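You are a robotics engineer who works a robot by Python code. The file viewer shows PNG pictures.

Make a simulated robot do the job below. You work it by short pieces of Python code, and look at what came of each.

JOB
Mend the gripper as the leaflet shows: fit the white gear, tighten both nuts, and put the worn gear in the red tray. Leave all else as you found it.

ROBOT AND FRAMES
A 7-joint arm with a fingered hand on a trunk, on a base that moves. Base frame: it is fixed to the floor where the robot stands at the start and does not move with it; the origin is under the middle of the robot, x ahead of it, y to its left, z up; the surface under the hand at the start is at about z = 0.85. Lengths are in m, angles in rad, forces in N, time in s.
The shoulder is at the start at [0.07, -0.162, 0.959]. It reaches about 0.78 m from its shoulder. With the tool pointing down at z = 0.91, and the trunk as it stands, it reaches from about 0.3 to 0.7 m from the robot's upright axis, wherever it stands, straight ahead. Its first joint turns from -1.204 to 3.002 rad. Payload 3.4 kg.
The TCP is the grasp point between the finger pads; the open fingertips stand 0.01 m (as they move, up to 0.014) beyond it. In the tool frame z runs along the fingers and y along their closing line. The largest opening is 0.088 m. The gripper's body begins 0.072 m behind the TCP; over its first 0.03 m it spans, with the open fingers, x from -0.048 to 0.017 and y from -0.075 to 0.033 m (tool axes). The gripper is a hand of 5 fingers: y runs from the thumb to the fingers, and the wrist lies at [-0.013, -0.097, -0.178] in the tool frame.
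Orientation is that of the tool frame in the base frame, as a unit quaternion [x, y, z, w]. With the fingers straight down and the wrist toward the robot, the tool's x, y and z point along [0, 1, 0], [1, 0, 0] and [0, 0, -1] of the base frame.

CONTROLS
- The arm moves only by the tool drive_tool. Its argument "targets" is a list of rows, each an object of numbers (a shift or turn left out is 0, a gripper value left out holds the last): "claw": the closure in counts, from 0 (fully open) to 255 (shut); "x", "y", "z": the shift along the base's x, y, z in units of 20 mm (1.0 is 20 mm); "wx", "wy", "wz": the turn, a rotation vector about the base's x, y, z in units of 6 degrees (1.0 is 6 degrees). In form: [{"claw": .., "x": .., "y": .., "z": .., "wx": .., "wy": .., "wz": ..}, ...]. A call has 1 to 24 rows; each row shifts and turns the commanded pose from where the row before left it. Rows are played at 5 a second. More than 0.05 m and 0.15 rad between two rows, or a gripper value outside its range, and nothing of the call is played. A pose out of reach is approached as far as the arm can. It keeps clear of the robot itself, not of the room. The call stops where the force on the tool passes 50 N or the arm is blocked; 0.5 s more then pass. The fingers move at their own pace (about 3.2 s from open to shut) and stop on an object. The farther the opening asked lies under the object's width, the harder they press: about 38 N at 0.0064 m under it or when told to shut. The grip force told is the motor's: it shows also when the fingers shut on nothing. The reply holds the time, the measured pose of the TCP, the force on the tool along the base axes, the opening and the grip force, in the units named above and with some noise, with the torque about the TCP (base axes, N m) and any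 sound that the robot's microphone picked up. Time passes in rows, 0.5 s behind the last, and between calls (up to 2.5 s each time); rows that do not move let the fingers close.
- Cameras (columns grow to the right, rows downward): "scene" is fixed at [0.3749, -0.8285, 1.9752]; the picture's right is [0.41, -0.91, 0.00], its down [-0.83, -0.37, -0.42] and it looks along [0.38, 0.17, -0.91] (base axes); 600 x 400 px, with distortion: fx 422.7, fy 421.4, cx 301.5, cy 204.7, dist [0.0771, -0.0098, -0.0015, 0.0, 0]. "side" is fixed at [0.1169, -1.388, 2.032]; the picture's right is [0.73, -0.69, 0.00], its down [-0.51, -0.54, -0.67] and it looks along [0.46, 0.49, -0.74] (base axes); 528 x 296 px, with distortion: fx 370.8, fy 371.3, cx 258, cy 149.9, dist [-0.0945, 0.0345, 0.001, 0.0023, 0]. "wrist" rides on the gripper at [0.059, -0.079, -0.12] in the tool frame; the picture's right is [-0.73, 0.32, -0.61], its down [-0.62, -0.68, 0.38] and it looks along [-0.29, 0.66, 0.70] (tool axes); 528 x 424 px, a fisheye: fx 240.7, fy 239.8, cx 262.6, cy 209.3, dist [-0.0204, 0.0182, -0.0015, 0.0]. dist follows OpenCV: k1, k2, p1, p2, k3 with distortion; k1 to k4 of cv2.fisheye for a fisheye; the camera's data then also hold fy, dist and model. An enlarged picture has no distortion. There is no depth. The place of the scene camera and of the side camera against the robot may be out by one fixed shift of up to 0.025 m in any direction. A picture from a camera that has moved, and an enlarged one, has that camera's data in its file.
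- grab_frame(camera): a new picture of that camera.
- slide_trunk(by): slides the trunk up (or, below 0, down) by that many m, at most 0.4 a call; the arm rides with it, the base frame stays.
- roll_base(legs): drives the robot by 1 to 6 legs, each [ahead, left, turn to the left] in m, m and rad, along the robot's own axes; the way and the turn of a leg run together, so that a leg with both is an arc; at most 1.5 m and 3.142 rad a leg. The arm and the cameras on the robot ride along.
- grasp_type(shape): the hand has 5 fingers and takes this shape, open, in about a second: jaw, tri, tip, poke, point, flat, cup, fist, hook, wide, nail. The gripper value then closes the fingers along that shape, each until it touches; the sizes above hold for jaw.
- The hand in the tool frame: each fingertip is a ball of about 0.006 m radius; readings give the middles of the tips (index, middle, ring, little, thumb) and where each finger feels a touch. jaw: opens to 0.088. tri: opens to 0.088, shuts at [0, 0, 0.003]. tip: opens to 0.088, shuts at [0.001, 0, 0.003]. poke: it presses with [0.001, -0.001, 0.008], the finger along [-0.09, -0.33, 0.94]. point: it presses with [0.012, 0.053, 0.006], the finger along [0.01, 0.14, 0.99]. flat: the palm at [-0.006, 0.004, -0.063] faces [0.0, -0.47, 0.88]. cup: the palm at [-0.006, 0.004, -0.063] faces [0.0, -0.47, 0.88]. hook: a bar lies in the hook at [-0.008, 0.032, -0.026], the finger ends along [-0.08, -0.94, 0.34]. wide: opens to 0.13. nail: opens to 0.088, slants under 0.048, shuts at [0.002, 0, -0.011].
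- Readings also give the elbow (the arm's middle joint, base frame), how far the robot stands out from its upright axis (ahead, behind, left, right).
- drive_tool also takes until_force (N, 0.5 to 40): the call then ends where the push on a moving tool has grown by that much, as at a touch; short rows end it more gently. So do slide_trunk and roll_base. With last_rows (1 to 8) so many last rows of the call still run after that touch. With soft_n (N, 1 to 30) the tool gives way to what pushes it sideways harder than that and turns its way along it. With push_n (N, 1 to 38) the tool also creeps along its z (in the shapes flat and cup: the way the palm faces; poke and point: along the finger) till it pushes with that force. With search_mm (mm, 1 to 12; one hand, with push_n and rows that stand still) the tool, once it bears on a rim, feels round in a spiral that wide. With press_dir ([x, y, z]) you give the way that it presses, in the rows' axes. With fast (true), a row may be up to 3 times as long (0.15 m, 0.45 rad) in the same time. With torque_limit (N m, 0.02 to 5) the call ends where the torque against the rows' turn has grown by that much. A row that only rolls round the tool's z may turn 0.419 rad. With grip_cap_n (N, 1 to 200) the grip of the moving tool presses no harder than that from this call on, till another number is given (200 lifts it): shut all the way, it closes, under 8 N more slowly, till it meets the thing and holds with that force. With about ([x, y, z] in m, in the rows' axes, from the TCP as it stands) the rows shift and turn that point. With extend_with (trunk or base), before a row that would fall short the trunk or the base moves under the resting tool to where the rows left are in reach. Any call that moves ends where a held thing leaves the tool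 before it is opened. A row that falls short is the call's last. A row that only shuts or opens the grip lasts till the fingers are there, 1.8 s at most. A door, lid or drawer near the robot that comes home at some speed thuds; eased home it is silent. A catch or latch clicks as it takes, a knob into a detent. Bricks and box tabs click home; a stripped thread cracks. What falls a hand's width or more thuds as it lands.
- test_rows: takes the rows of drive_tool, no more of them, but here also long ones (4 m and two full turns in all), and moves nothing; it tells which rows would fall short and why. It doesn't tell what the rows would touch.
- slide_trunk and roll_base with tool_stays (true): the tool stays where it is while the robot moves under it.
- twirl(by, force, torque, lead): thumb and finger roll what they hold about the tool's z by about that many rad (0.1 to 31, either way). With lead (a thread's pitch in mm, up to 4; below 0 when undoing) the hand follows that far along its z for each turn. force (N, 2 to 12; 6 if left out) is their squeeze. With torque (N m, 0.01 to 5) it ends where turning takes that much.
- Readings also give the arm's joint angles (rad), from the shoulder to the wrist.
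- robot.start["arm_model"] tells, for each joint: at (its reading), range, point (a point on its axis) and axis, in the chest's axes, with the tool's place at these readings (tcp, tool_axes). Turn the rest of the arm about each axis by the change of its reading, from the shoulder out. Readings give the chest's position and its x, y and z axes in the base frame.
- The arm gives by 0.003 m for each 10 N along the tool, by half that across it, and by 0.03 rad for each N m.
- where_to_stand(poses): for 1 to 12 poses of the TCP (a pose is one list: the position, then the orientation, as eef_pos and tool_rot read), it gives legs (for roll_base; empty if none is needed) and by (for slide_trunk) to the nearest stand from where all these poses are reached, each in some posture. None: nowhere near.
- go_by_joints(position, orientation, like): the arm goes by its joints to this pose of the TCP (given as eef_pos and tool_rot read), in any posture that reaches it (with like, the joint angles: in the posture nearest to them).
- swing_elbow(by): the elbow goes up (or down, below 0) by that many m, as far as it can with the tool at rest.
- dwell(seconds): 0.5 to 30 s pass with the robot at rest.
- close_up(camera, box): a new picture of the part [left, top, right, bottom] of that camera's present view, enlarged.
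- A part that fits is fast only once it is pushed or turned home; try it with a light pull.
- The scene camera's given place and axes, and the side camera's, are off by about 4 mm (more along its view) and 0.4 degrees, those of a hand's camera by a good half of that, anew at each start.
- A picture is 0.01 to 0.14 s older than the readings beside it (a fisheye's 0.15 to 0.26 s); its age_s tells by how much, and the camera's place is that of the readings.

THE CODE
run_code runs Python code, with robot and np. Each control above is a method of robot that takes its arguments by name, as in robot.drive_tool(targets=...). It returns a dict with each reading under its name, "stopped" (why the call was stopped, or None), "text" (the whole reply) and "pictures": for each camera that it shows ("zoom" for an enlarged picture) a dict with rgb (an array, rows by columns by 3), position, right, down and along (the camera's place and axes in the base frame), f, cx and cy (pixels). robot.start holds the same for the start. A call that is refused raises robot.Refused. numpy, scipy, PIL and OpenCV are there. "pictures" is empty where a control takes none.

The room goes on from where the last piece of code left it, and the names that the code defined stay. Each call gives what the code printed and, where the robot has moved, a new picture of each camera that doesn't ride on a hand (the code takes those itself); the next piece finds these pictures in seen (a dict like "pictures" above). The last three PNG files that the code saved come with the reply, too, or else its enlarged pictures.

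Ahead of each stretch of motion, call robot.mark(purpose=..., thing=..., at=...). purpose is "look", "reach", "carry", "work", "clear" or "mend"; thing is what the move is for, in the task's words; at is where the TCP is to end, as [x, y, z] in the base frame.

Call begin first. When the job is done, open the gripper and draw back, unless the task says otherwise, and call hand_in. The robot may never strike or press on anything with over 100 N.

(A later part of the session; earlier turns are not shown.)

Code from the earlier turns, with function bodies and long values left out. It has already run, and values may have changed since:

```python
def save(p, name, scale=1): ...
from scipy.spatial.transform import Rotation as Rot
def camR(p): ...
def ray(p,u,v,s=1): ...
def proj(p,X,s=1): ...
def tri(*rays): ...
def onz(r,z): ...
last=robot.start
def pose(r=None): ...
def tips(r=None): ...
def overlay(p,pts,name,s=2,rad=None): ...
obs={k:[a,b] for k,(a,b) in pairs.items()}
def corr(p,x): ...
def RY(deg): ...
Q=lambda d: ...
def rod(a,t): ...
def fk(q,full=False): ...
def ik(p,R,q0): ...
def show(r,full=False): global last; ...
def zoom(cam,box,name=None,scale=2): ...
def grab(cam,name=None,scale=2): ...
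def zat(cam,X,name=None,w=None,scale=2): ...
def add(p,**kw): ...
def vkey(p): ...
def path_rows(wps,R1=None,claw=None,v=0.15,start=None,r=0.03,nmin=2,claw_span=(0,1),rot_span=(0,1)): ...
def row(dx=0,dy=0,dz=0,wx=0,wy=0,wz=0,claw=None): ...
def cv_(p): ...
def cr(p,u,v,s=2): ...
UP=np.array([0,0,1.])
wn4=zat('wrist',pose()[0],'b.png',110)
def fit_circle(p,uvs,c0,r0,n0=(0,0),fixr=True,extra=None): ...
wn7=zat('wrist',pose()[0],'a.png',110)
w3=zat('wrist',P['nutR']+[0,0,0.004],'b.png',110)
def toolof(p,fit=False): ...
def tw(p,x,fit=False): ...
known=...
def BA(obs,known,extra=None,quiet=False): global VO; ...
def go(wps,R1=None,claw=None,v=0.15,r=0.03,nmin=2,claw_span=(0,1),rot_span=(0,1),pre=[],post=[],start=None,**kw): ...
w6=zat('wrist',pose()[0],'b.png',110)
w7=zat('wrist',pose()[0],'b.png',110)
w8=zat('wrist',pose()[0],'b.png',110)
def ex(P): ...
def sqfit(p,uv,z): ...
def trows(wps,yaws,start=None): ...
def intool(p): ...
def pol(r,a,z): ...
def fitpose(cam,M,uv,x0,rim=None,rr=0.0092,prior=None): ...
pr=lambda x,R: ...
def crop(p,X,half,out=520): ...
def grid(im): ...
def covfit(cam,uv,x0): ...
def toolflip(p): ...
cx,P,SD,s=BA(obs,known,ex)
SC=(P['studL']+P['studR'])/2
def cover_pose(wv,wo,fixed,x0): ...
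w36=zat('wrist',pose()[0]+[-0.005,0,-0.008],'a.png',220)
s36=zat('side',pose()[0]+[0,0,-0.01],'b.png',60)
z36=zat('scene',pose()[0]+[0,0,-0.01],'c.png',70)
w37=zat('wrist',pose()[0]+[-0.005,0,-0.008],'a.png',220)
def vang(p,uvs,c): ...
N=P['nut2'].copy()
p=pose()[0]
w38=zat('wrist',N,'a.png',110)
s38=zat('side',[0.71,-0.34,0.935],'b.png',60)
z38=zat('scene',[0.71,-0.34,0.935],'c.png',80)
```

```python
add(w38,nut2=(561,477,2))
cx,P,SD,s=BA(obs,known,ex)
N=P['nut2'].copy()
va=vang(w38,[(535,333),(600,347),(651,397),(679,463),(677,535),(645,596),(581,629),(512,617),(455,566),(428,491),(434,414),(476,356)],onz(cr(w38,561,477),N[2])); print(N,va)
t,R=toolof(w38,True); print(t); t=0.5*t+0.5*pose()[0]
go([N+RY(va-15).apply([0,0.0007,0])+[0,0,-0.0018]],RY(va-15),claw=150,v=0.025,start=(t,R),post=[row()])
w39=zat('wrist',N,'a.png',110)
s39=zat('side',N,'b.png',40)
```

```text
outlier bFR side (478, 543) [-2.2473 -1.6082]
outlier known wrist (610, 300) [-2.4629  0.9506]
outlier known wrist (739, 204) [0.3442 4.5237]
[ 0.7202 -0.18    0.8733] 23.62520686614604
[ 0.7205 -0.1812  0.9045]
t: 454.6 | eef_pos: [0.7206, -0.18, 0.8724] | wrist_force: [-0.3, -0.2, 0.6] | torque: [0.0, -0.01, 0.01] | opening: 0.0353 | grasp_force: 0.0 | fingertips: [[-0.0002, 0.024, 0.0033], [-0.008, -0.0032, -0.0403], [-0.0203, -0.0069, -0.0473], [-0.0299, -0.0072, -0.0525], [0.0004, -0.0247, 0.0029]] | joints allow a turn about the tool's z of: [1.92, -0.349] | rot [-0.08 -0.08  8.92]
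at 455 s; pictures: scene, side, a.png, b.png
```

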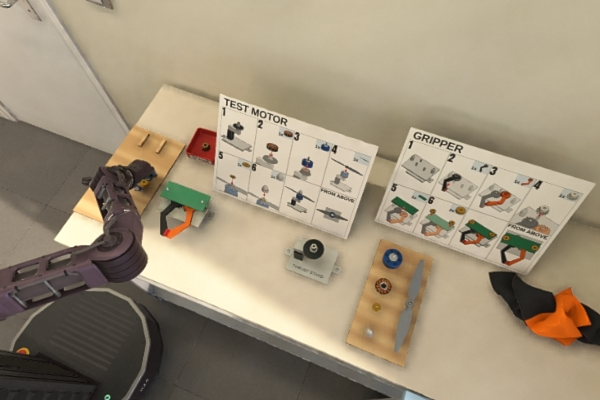

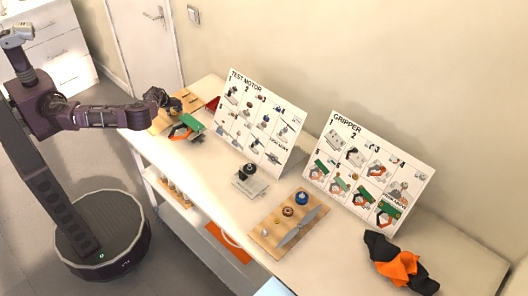

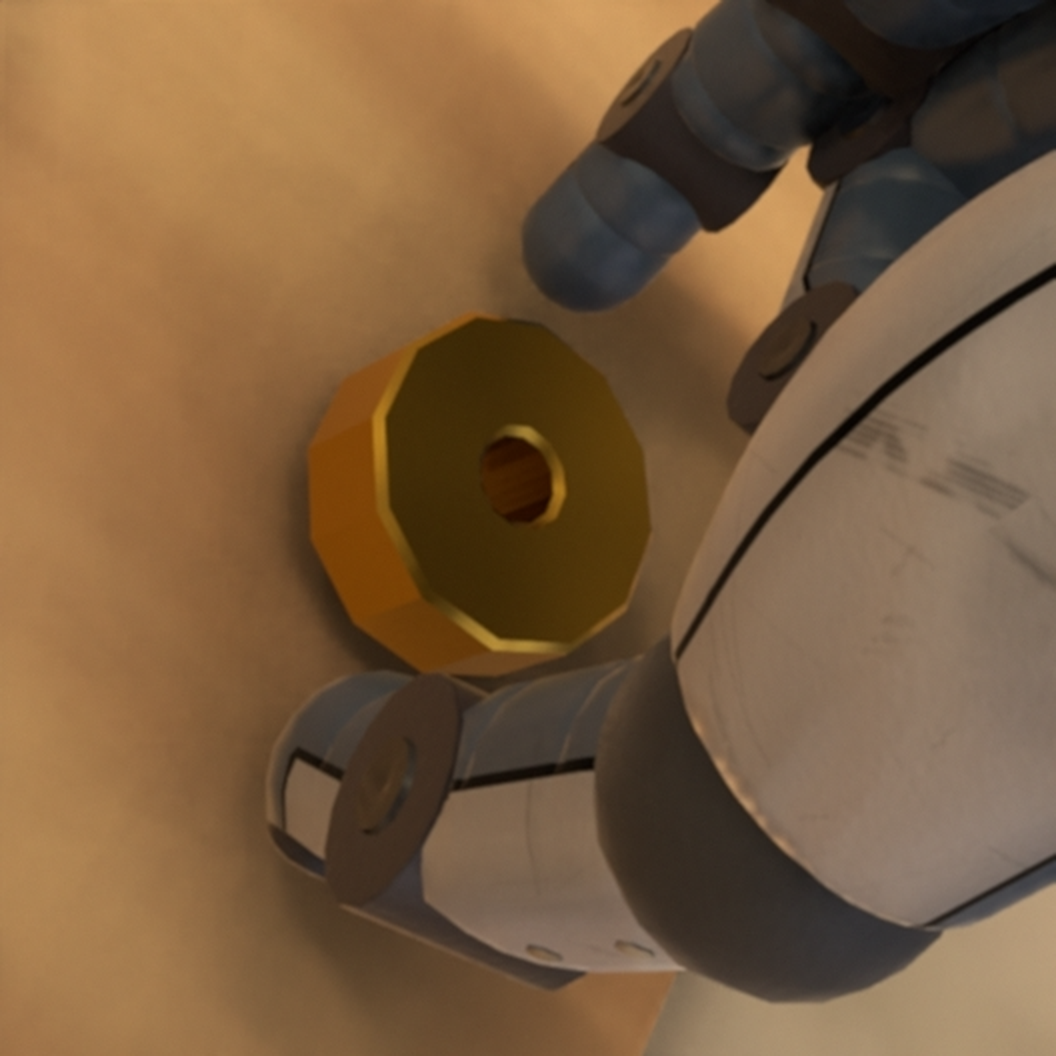

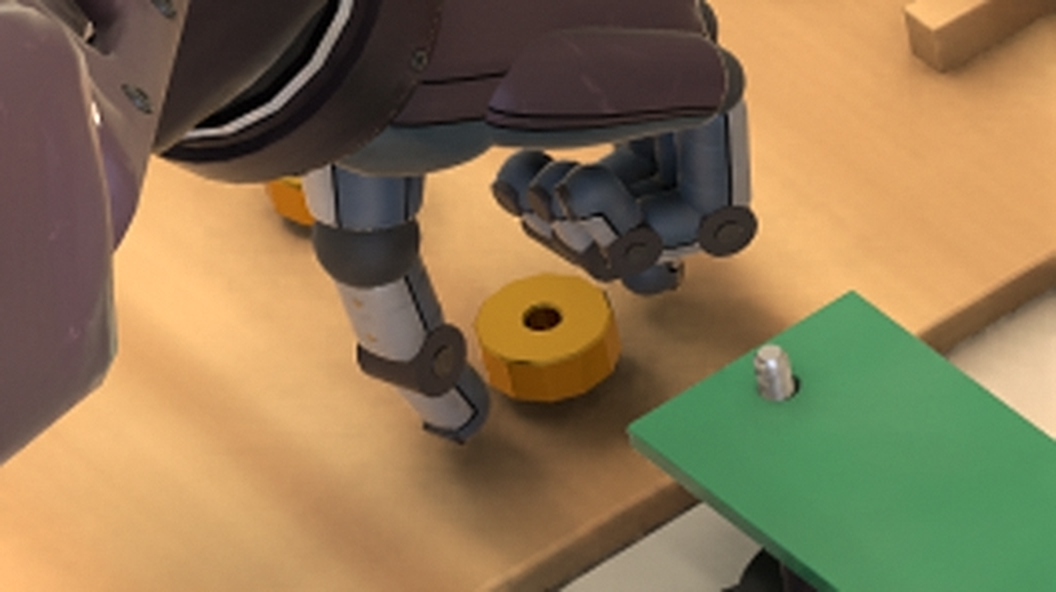

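```python
print([onz(ray(intool(p),u,v,2),-0.002) for p,u,v in [(w39,524,474),(wn7,568,481),(w8,565,484),(w7,585,476),(wn4,559,509)]])
show(robot.drive_tool(targets=[row(claw=255),row()],grip_cap_n=8))
w40=zat('wrist',N,None,110)
def held(): 
    t=last.get('touch'); return t and t[0] and t[4] and 0.017<last['opening']<0.027
if held():
    S=P['studR'].copy()
    robot.mark(purpose='carry',thing='right nut',at=[S[0],S[1],0.951])
    p=pose()[0]; T=S+RY(50).apply([0,0.001,0])
    go([[p[0],p[1],0.99],[T[0],T[1],1.0],[T[0],T[1],0.964]],RY(50),v=0.09,r=0.03,rot_span=(0.12,0.88),post=[row(),row()])
w41=zat('wrist',pose()[0]+[0,0,-0.008],'a.png',130)
s41=zat('side',pose()[0]+[0,0,-0.008],'b.png',36)
z41=zat('scene',pose()[0]+[0,0,-0.008],'c.png',50)
```

```text
[array([ 0.0006, -0.0007, -0.002 ]), array([ 0.0011, -0.0009, -0.002 ]), array([-0.0015,  0.0017, -0.002 ]), array([-0.0013,  0.0022, -0.002 ]), array([ 0.0003, -0.0001, -0.002 ])]
t: 456.4 | eef_pos: [0.7204, -0.1799, 0.8726] | wrist_force: [-0.5, 0.7, -0.3] | mean force: [-0.06, 0.07, -0.19] | torque: [0.0, 0.02, -0.01] | opening: 0.0173 | grasp_force: 8.3 | fingertips: [[0.0004, 0.015, 0.0043], [-0.0072, -0.0028, -0.0472], [-0.0215, -0.0056, -0.0525], [-0.0309, -0.0065, -0.0565], [-0.0007, -0.0186, 0.0031]] | touch: [[-0.0001, 0.0117, 0.0037], -, -, -, [-0.0003, -0.0134, 0.003]] | joints allow a turn about the tool's z of: [1.92, -0.349] | rot [-0.08 -0.08  8.92]
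t: 461.1 | eef_pos: [0.7106, -0.3926, 0.962] | wrist_force: [0.3, 0.2, -1.5] | mean force: [-0.32, 0.21, -0.32] | torque: [0.05, 0.01, 0.01] | opening: 0.0173 | grasp_force: 8.3 | fingertips: [[0.0004, 0.015, 0.0043], [-0.0072, -0.002, -0.05], [-0.0211, -0.0039, -0.0545], [-0.0308, -0.0048, -0.0594], [-0.0007, -0.0186, 0.0031]] | touch: [[-0.0001, 0.0114, 0.0045], -, -, -, [-0.0005, -0.0128, 0.003]] | joints allow a turn about the tool's z of: [2.443, -0.349] | rot [ 0.17 -0.33 49.87]
at 461 s; pictures: scene, side, a.png, b.png, c.png
```

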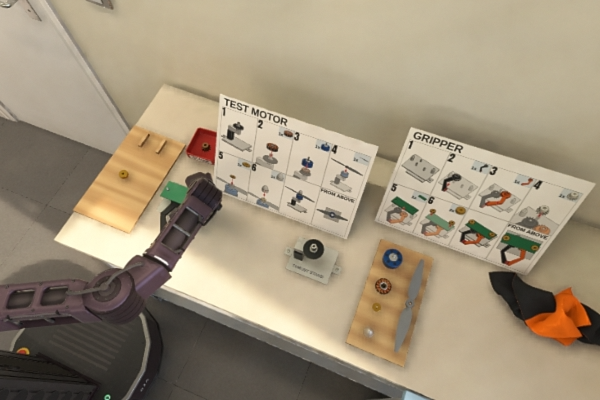

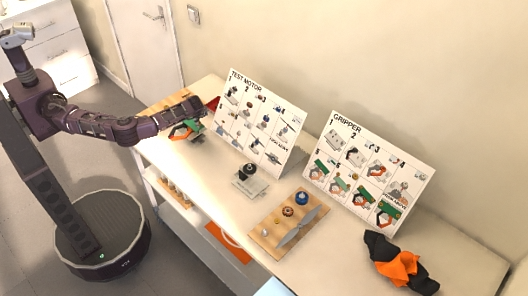

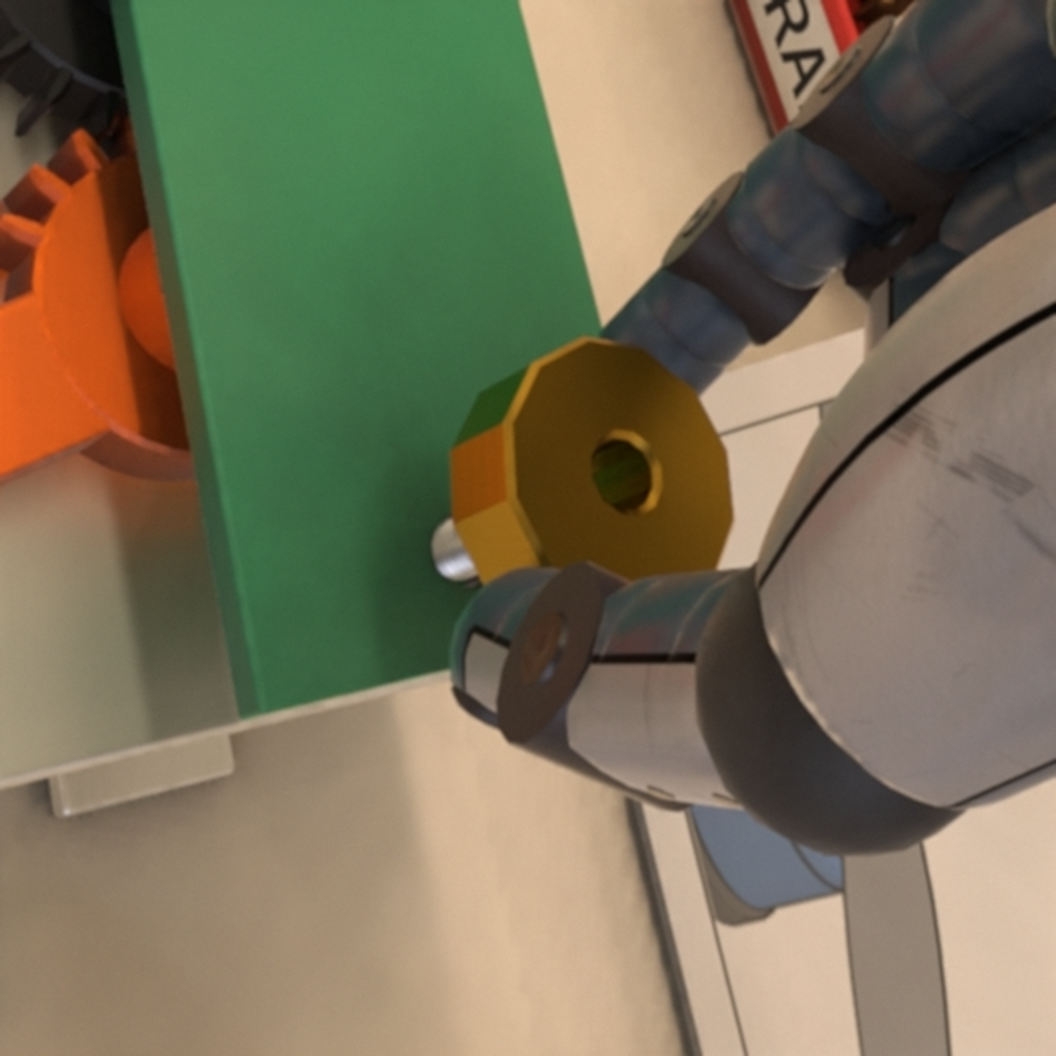

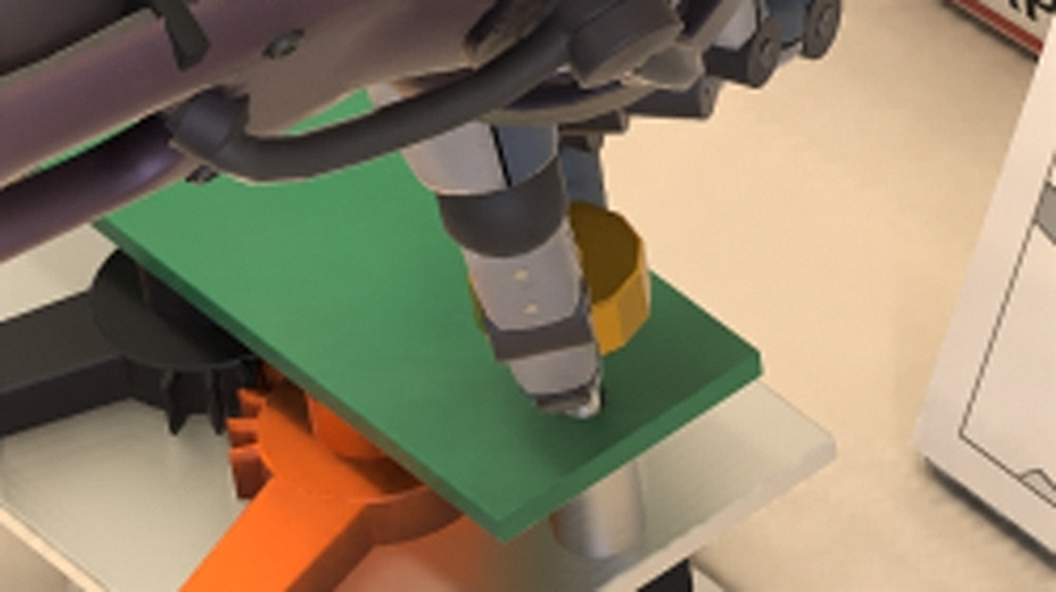

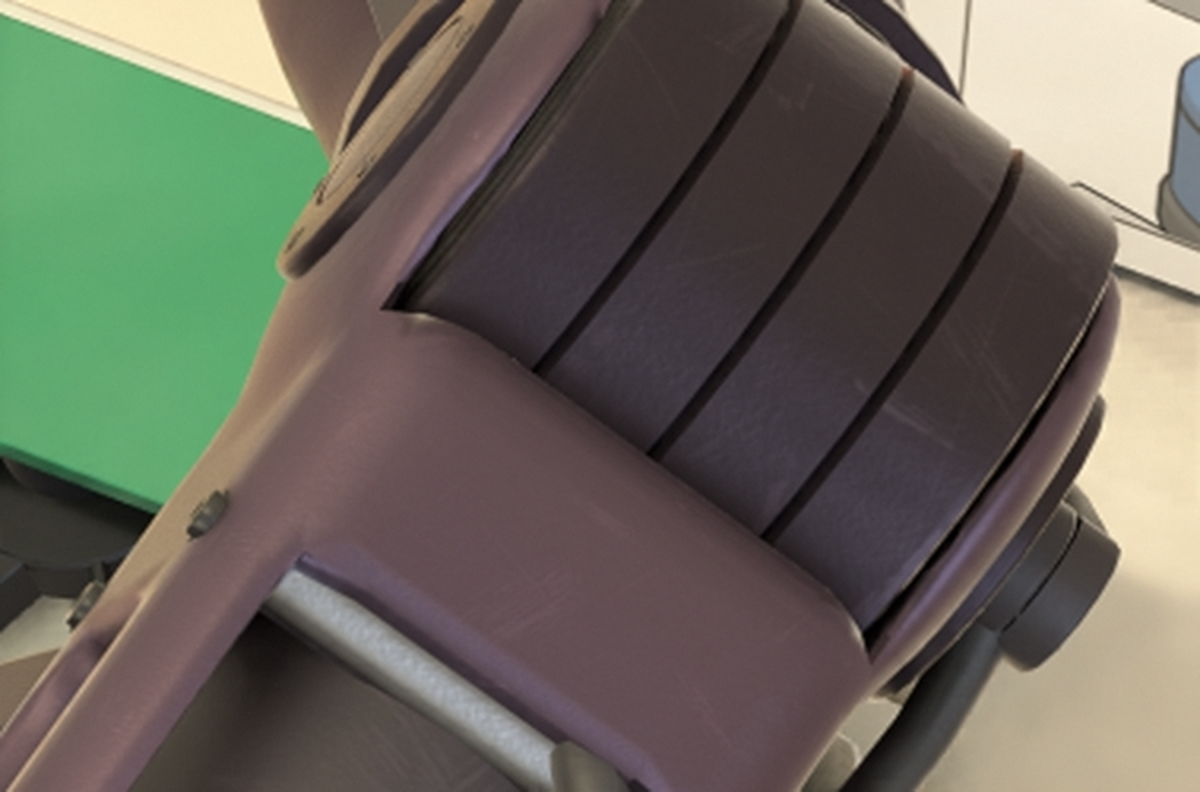

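```python
add(z38,dFR=(848,641),dFL=(235,404),dBL=(366,187),dBR=(969,414)); add(s38,dFR=(621,482),dFL=(301,238),dBL=(453,144),dBR=(774,384))
add(w37,dFR=(825,709),dFL=(211,309),dBL=(390,94),studL=(385,207),plFR=(675,913),plFL=(5,555))
add(w41,dFR=(263,714,2))
ex0=ex
def ex2(P):
    o=ex0(P); o+=[(P[k][2]-P['covFR'][2])/0.0002 for k in('dFR','dFL','dBL','dBR')]; return o
cx,P,SD,s=BA(obs,known,ex2); print(P['dFR'],P['covFR'],VO[vkey(w41)])
def nutpts(idx,z): return [pol(0.0129,30*i,z) for i in idx]
def nutfit(cam,top,bot,hole,c0,prior=None):
    c=onz(ray(cam,*hole,2),c0[2])
    def ang(uv,z): 
        d=onz(ray(cam,*uv,2),c[2]+z)-c; return np.degrees(np.arctan2(d[1],d[0]))
    a0=ang(top[0],0)
    it=[round((ang(q,0)-a0)/30) for q in top]; ib=[round((ang(q,-0.01)-a0)/30) for q in bot]
    Mn=np.array(nutpts(it,-0.0004)+nutpts(ib,-0.0100)+[[0,0,0]])
    x,sd,e=fitpose(cam,Mn,top+bot+[hole],np.r_[c,0,0,np.radians(a0)],prior=prior)
    R=Rot.from_rotvec([x[3],x[4],0])*Rot.from_euler('z',x[5]); print('top',x[:3],sd[:3],'ang',np.degrees(x[3:]),e); return x,R
t39=[(474,313),(546,326),(606,377),(644,448),(652,532),(627,609),(568,654),(491,650),(422,595),(377,508),(372,418),(409,347)]; b39=[(308,451),(311,541),(351,621),(423,671)]
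nutfit(toolflip(w39),t39,b39,(524,474),[0,0,0.002])
nutfit(toolflip(w39),[t39[i] for i in (0,1,3,4,9,10,11)],b39[:2],(524,474),[0,0,0.002])
t41=[(585,337),(646,349),(728,452),(733,519),(507,499),(502,424),(532,365)]; b41=[(451,450),(453,520)]
nutfit(toolflip(w41),t41,b41,(628,472),[0,0,0.002])
t,Rt=toolof(w41,True); print('tcp',t,pose()[0],toolof(w41)[0])
tc=(np.array(last['touch'][0])+last['touch'][4])/2
x,Rn=nutfit(cv_(w41),t41,b41,(628,472),t+[0,0,0.002],prior=lambda x,R:(Rt.inv().apply(x[:3]+R.apply([0,0,-0.005])-t)[:2]-tc[:2])/0.0003)
Bt=x[:3]+Rn.apply([0,0,-0.014]); print(Bt,Bt-P['studR'])
overlay(cv_(s41),np.r_[x[:3]+Rn.apply(nutpts(range(12),-0.0004)+nutpts(range(12),-0.01)),[P['studR'],P['dFR'],P['dBR']]],'a.png')
```

```text
outlier bFR side (478, 543) [-2.2285 -1.6356]
outlier dFL scene (235, 404) [0.2079 2.734 ]
outlier known wrist (610, 300) [-2.4223  0.9615]
outlier known wrist (739, 204) [0.3774 4.5363]
[ 0.6875 -0.4068  0.9349] [ 0.6868 -0.4059  0.9348] [-0.0006 -0.     -0.0003 -0.      0.0002  0.    ]
top [ 0.0007 -0.0007 -0.0006] [0.0001 0.0001 0.0002] ang [-1.2661 -1.0326 44.4559] 3.346889224615552
top [ 0.0013 -0.0011 -0.0015] [0.0002 0.0002 0.0003] ang [-1.6656 -1.1933 44.453 ] 2.7980421109085682
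top [ 0.0018 -0.0009 -0.0017] [0.0003 0.0002 0.0004] ang [-1.7301 -2.0794 44.0834] 2.9373614746697285
tcp [ 0.7114 -0.3944  0.9627] [ 0.7106 -0.3926  0.962 ] [ 0.7121 -0.3944  0.963 ]
top [ 0.712  -0.394   0.9627] [0.0002 0.0001 0.0003] ang [ 0.5967 -1.8493 94.1185] 4.975240067036774
[ 0.7124 -0.3939  0.9487] [0.0015 0.0003 0.0054]
at 461 s; pictures: a.png
```

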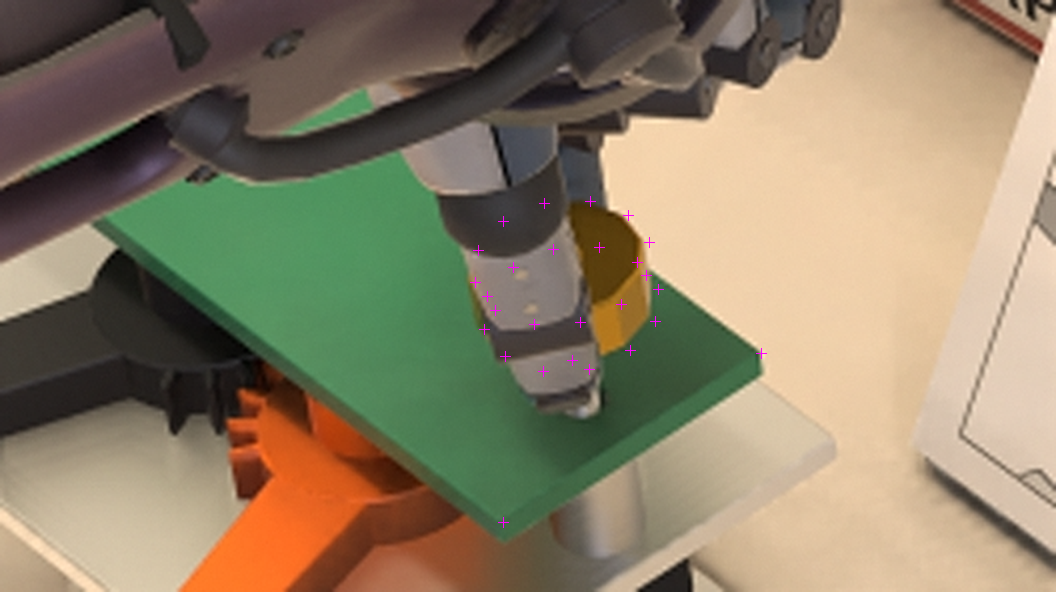

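```python
robot.mark(purpose='work',thing='right nut',at=[S[0],S[1],0.947])
show(robot.drive_tool(targets=[row(-0.0001,0,-0.002)]*2+[row(dz=-0.001)]*12,until_force=2.5))
w42=zat('wrist',pose()[0]+[0,0,-0.004],'a.png',130)
s42=zat('side',S+[0,0,0.005],'b.png',36)
```

```text
t: 464.0 | eef_pos: [0.7108, -0.3933, 0.9517] | wrist_force: [-0.8, -1.1, 1.2] | torque: [-0.02, 0.01, 0.0] | opening: 0.0174 | grasp_force: 8.0 | fingertips: [[0.0004, 0.015, 0.0043], [-0.0072, -0.002, -0.05], [-0.0211, -0.0039, -0.0545], [-0.0308, -0.0048, -0.0594], [-0.0007, -0.0186, 0.0031]] | touch: [[0.0004, 0.0107, 0.0028], -, -, -, [0.0002, -0.0135, 0.0029]] | joints allow a turn about the tool's z of: [2.443, -0.349] | stopped in row 12: the force on the tool changed by as much as was asked; the commanded pose now lies on the row's line, as far along as the tool got | rot [ 0.17 -0.33 49.87]
at 464 s; pictures: scene, side, a.png, b.png
```

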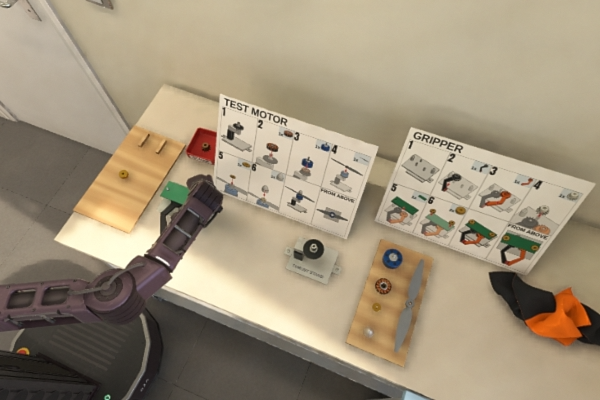

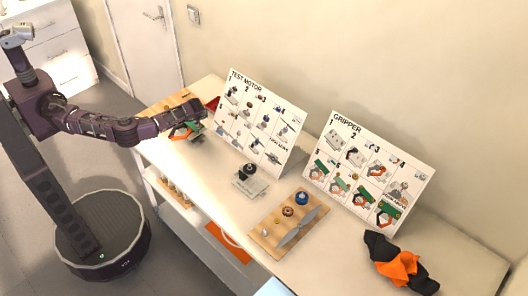

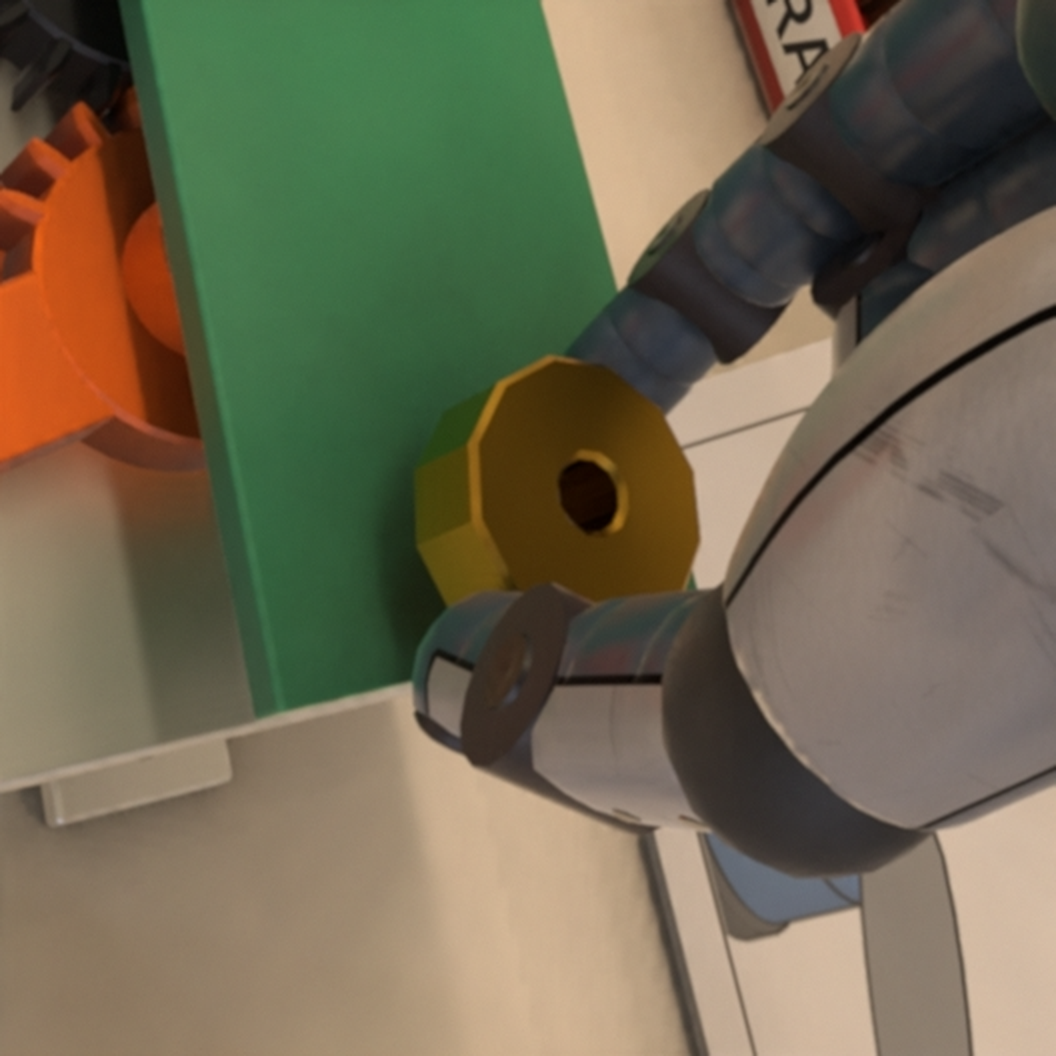

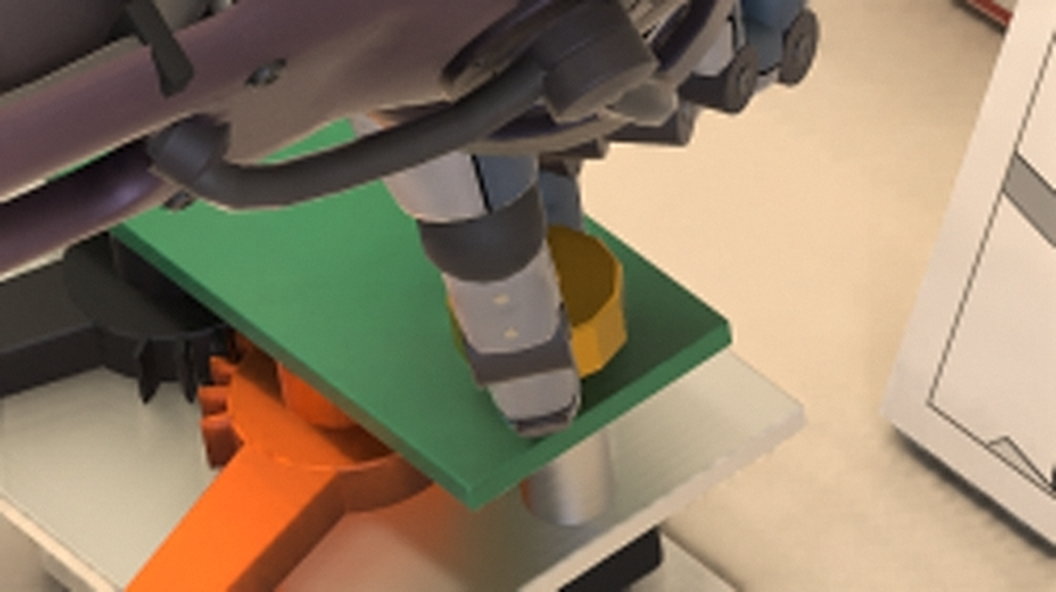

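```python
def nut_h(p,hole,corner,cuv,stud):
    o,d=ray(corr(p,cx),*cuv,2); X=P[corner]; off=(X-o)-d*((X-o)@d)
    o2,d2=ray(corr(p,cx),*hole,2); Xn,e=tri((P[stud],UP),(o2+off,d2)); t=toolof(p)[0]+off
    print('nut top',Xn[2],'miss',2*e[0],'tcp',t,'tcp-nut',t-Xn); return Xn,t
nut_h(w42,(594,492),'dFR',(281,711),'studR')
nut_h(w6,(548,513),'covFR',(170,780),'studR')
nut_h(w3,(501,513),'covFR',(452,868),'studR')
show(robot.twirl(by=31,lead=1.0,torque=0.15))
w43=zat('wrist',pose()[0]+[0,0,-0.004],'a.png',130)
s43=zat('side',S+[0,0,0.005],'b.png',36)
```

```text
nut top 0.9530344912645534 miss 0.0005242509634591054 tcp [ 0.7119 -0.3947  0.9511] tcp-nut [ 0.0009 -0.0003 -0.0019]
nut top 0.951860217985122 miss 2.084531416292969e-06 tcp [ 0.7119 -0.3938  0.9492] tcp-nut [ 0.001   0.0003 -0.0027]
nut top 0.9489468600176502 miss 0.00035725838516688797 tcp [ 0.7112 -0.3936  0.973 ] tcp-nut [0.0003 0.0006 0.024 ]
t: 523.3 | eef_pos: [0.7104, -0.3927, 0.9503] | wrist_force: [0.1, 0.1, -0.6] | torque: [-0.06, 0.01, -0.03] | opening: 0.0272 | grasp_force: 0.2 | fingertips: [[-0.0001, 0.0203, 0.003], [-0.0076, -0.0033, -0.0424], [-0.021, -0.0052, -0.0489], [-0.0313, -0.0055, -0.0539], [-0.0002, -0.0229, 0.0032]] | fingers rolled: 19.74 | strokes: 30 | rot [ 0.17 -0.33 49.87]
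at 523 s; pictures: scene, side, a.png, b.png
```

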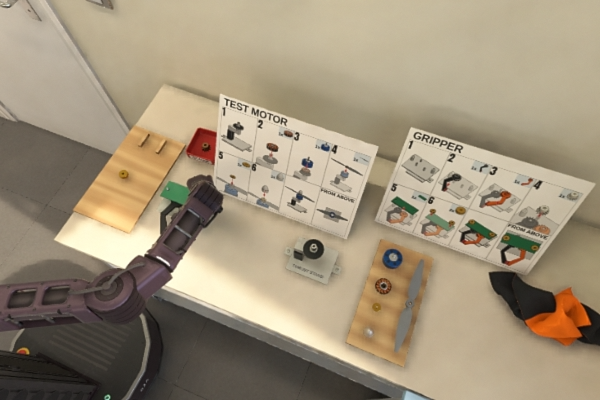

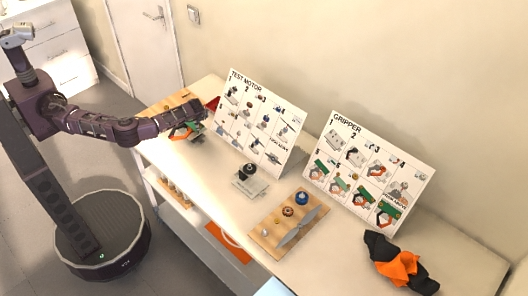

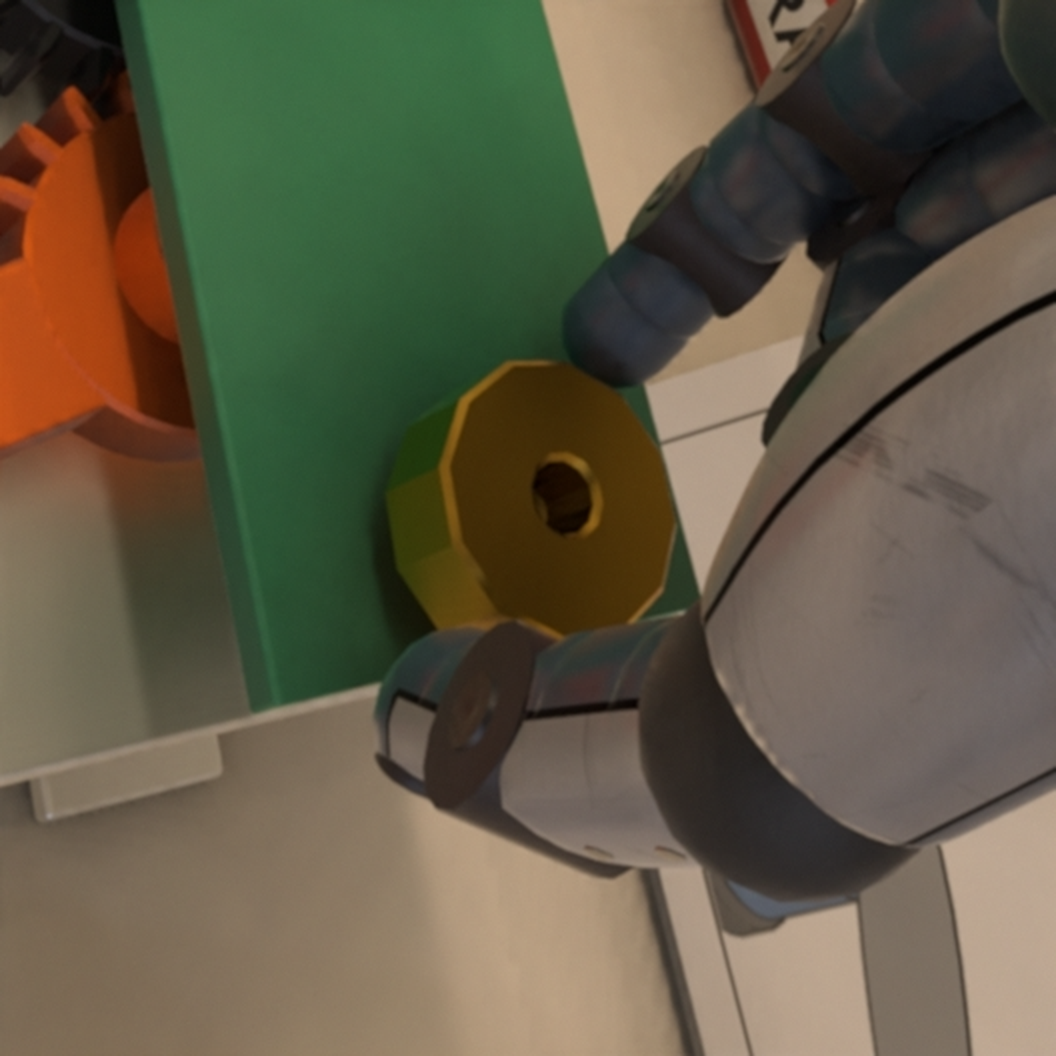

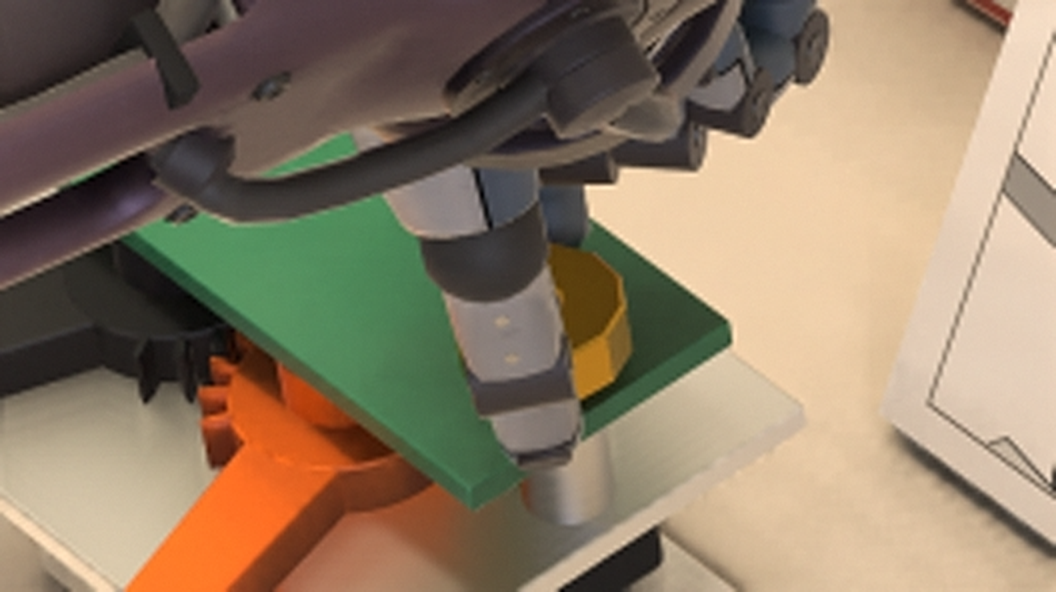

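```python
Xn,t=nut_h(w43,(567,495),'dFR',(276,706),'studR')
```

```text
nut top 0.9491158927064675 miss 0.0006352468290337164 tcp [ 0.7124 -0.3941  0.9483] tcp-nut [ 0.0014  0.0004 -0.0009]
at 523 s; pictures: none, as the robot has not moved
```

```python
show(robot.twirl(by=8,lead=1.0,torque=0.15))
w44=zat('wrist',pose()[0]+[0,0,-0.004],'a.png',130)
s44=zat('side',S+[0,0,0.005],'b.png',36)
```

```text
t: 559.3 | eef_pos: [0.7107, -0.393, 0.9475] | wrist_force: [0.4, 0.3, 0.0] | mean force: [-0.8, -0.86, 0.01] | torque: [0.02, 0.0, -0.01] | opening: 0.0201 | grasp_force: 0.1 | fingertips: [[0.0056, 0.0191, 0.0036], [-0.0066, -0.0025, -0.0418], [-0.0201, -0.0062, -0.0478], [-0.0296, -0.0064, -0.0538], [-0.0075, -0.0209, 0.0028]] | fingers rolled: 8.046 | strokes: 17 | rot [ 0.17 -0.33 49.87]
at 559 s; pictures: scene, side, a.png, b.png
```

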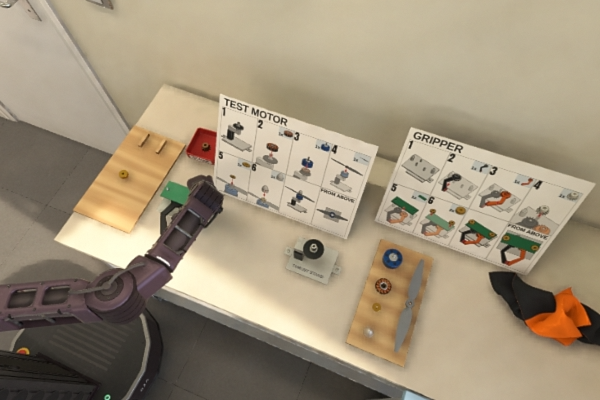

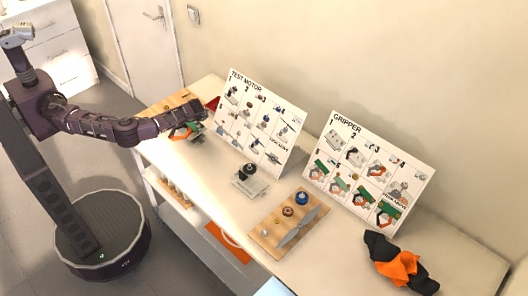

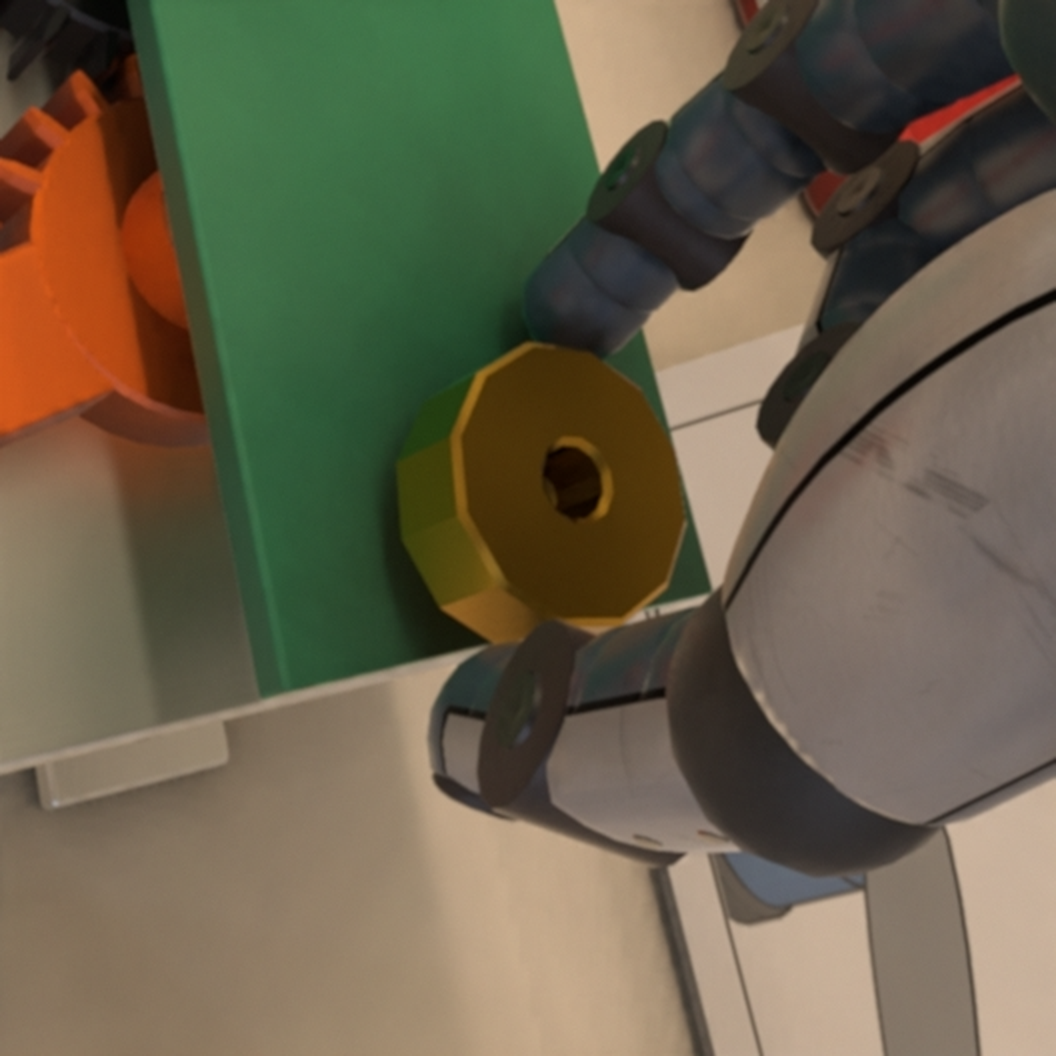

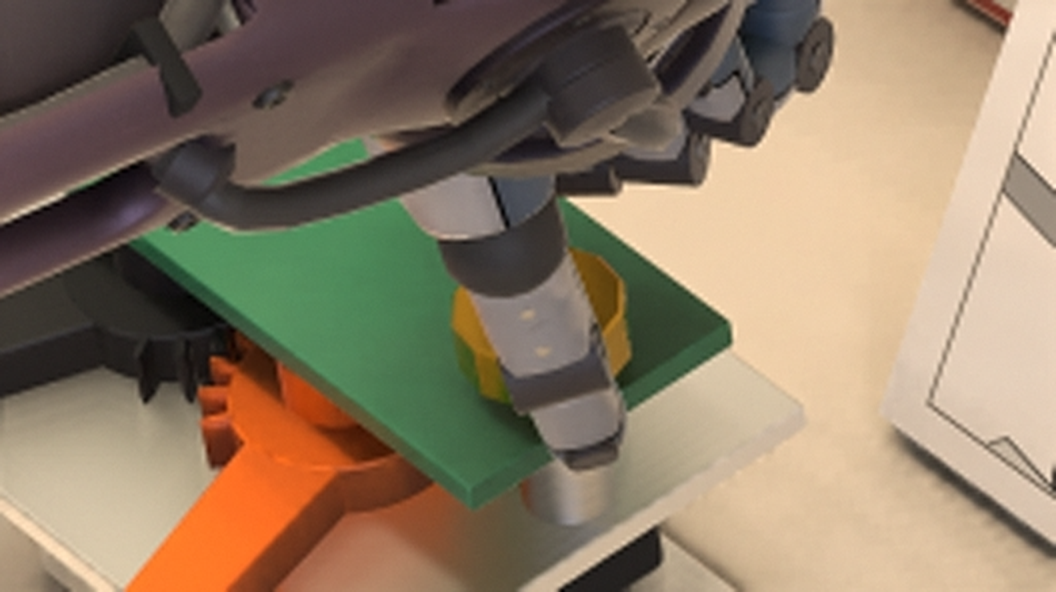

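```python
Xn,t=nut_h(w44,(578,479),'dFR',(286,691),'studR')
def nang(p,uvs,hole): return vang(p,uvs,onz(cr(p,*hole),0.9487))
print(nang(w43,[(506,361),(455,403),(439,469),(450,545),(676,513),(663,588)],(567,495)),nang(w44,[(532,341),(476,371),(450,436),(456,513),(686,518),(668,584),(620,623)],(578,479)))
show(robot.drive_tool(targets=[row(claw=255)],grip_cap_n=14))
w45=zat('wrist',pose()[0]+[0,0,-0.004],'a.png',130)
if last.get('touch') and last['touch'][0] and last['touch'][4]:
    show(robot.drive_tool(targets=[row(wz=-3)]*20,torque_limit=0.15))
w46=zat('wrist',pose()[0]+[0,0,-0.004],'b.png',130)
s46=zat('side',S+[0,0,0.005],'c.png',36)
```

```text
nut top 0.9492099565826869 miss 0.0005631189946218712 tcp [ 0.7122 -0.3943  0.9469] tcp-nut [ 0.0012  0.0001 -0.0023]
15.108719622007804 7.531998295526511
t: 561.1 | eef_pos: [0.7106, -0.3926, 0.9467] | wrist_force: [-1.0, -1.5, 0.0] | mean force: [-0.19, -0.8, 0.15] | torque: [-0.03, -0.02, -0.04] | opening: 0.0186 | grasp_force: 13.7 | fingertips: [[0.0013, 0.0143, 0.0034], [-0.0083, -0.0026, -0.0453], [-0.0213, -0.0057, -0.051], [-0.0292, -0.0067, -0.0559], [0.0002, -0.0171, 0.0024]] | touch: [[0.0001, 0.0109, 0.0026], -, -, -, [0.0005, -0.0148, 0.002]] | joints allow a turn about the tool's z of: [2.443, -0.349] | rot [ 0.17 -0.33 49.87]
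t: 563.2 | eef_pos: [0.7103, -0.3924, 0.947] | wrist_force: [0.7, -0.9, -0.6] | torque: [0.03, -0.01, 0.22] | opening: 0.0176 | grasp_force: 13.9 | fingertips: [[0.0016, 0.0139, 0.0034], [-0.0079, -0.0022, -0.0488], [-0.0224, -0.0044, -0.0551], [-0.0311, -0.0043, -0.059], [-0.0025, -0.0169, 0.0022]] | touch: [[0.0012, 0.0114, 0.0035], -, -, -, [-0.0023, -0.0139, 0.0017]] | joints allow a turn about the tool's z of: [2.094, -0.698] | stopped in row 7: the torque grew by the amount asked; the commanded pose is now the measured one | rot [ 0.33 -0.16 31.33]
at 563 s; pictures: scene, side, a.png, b.png, c.png
```

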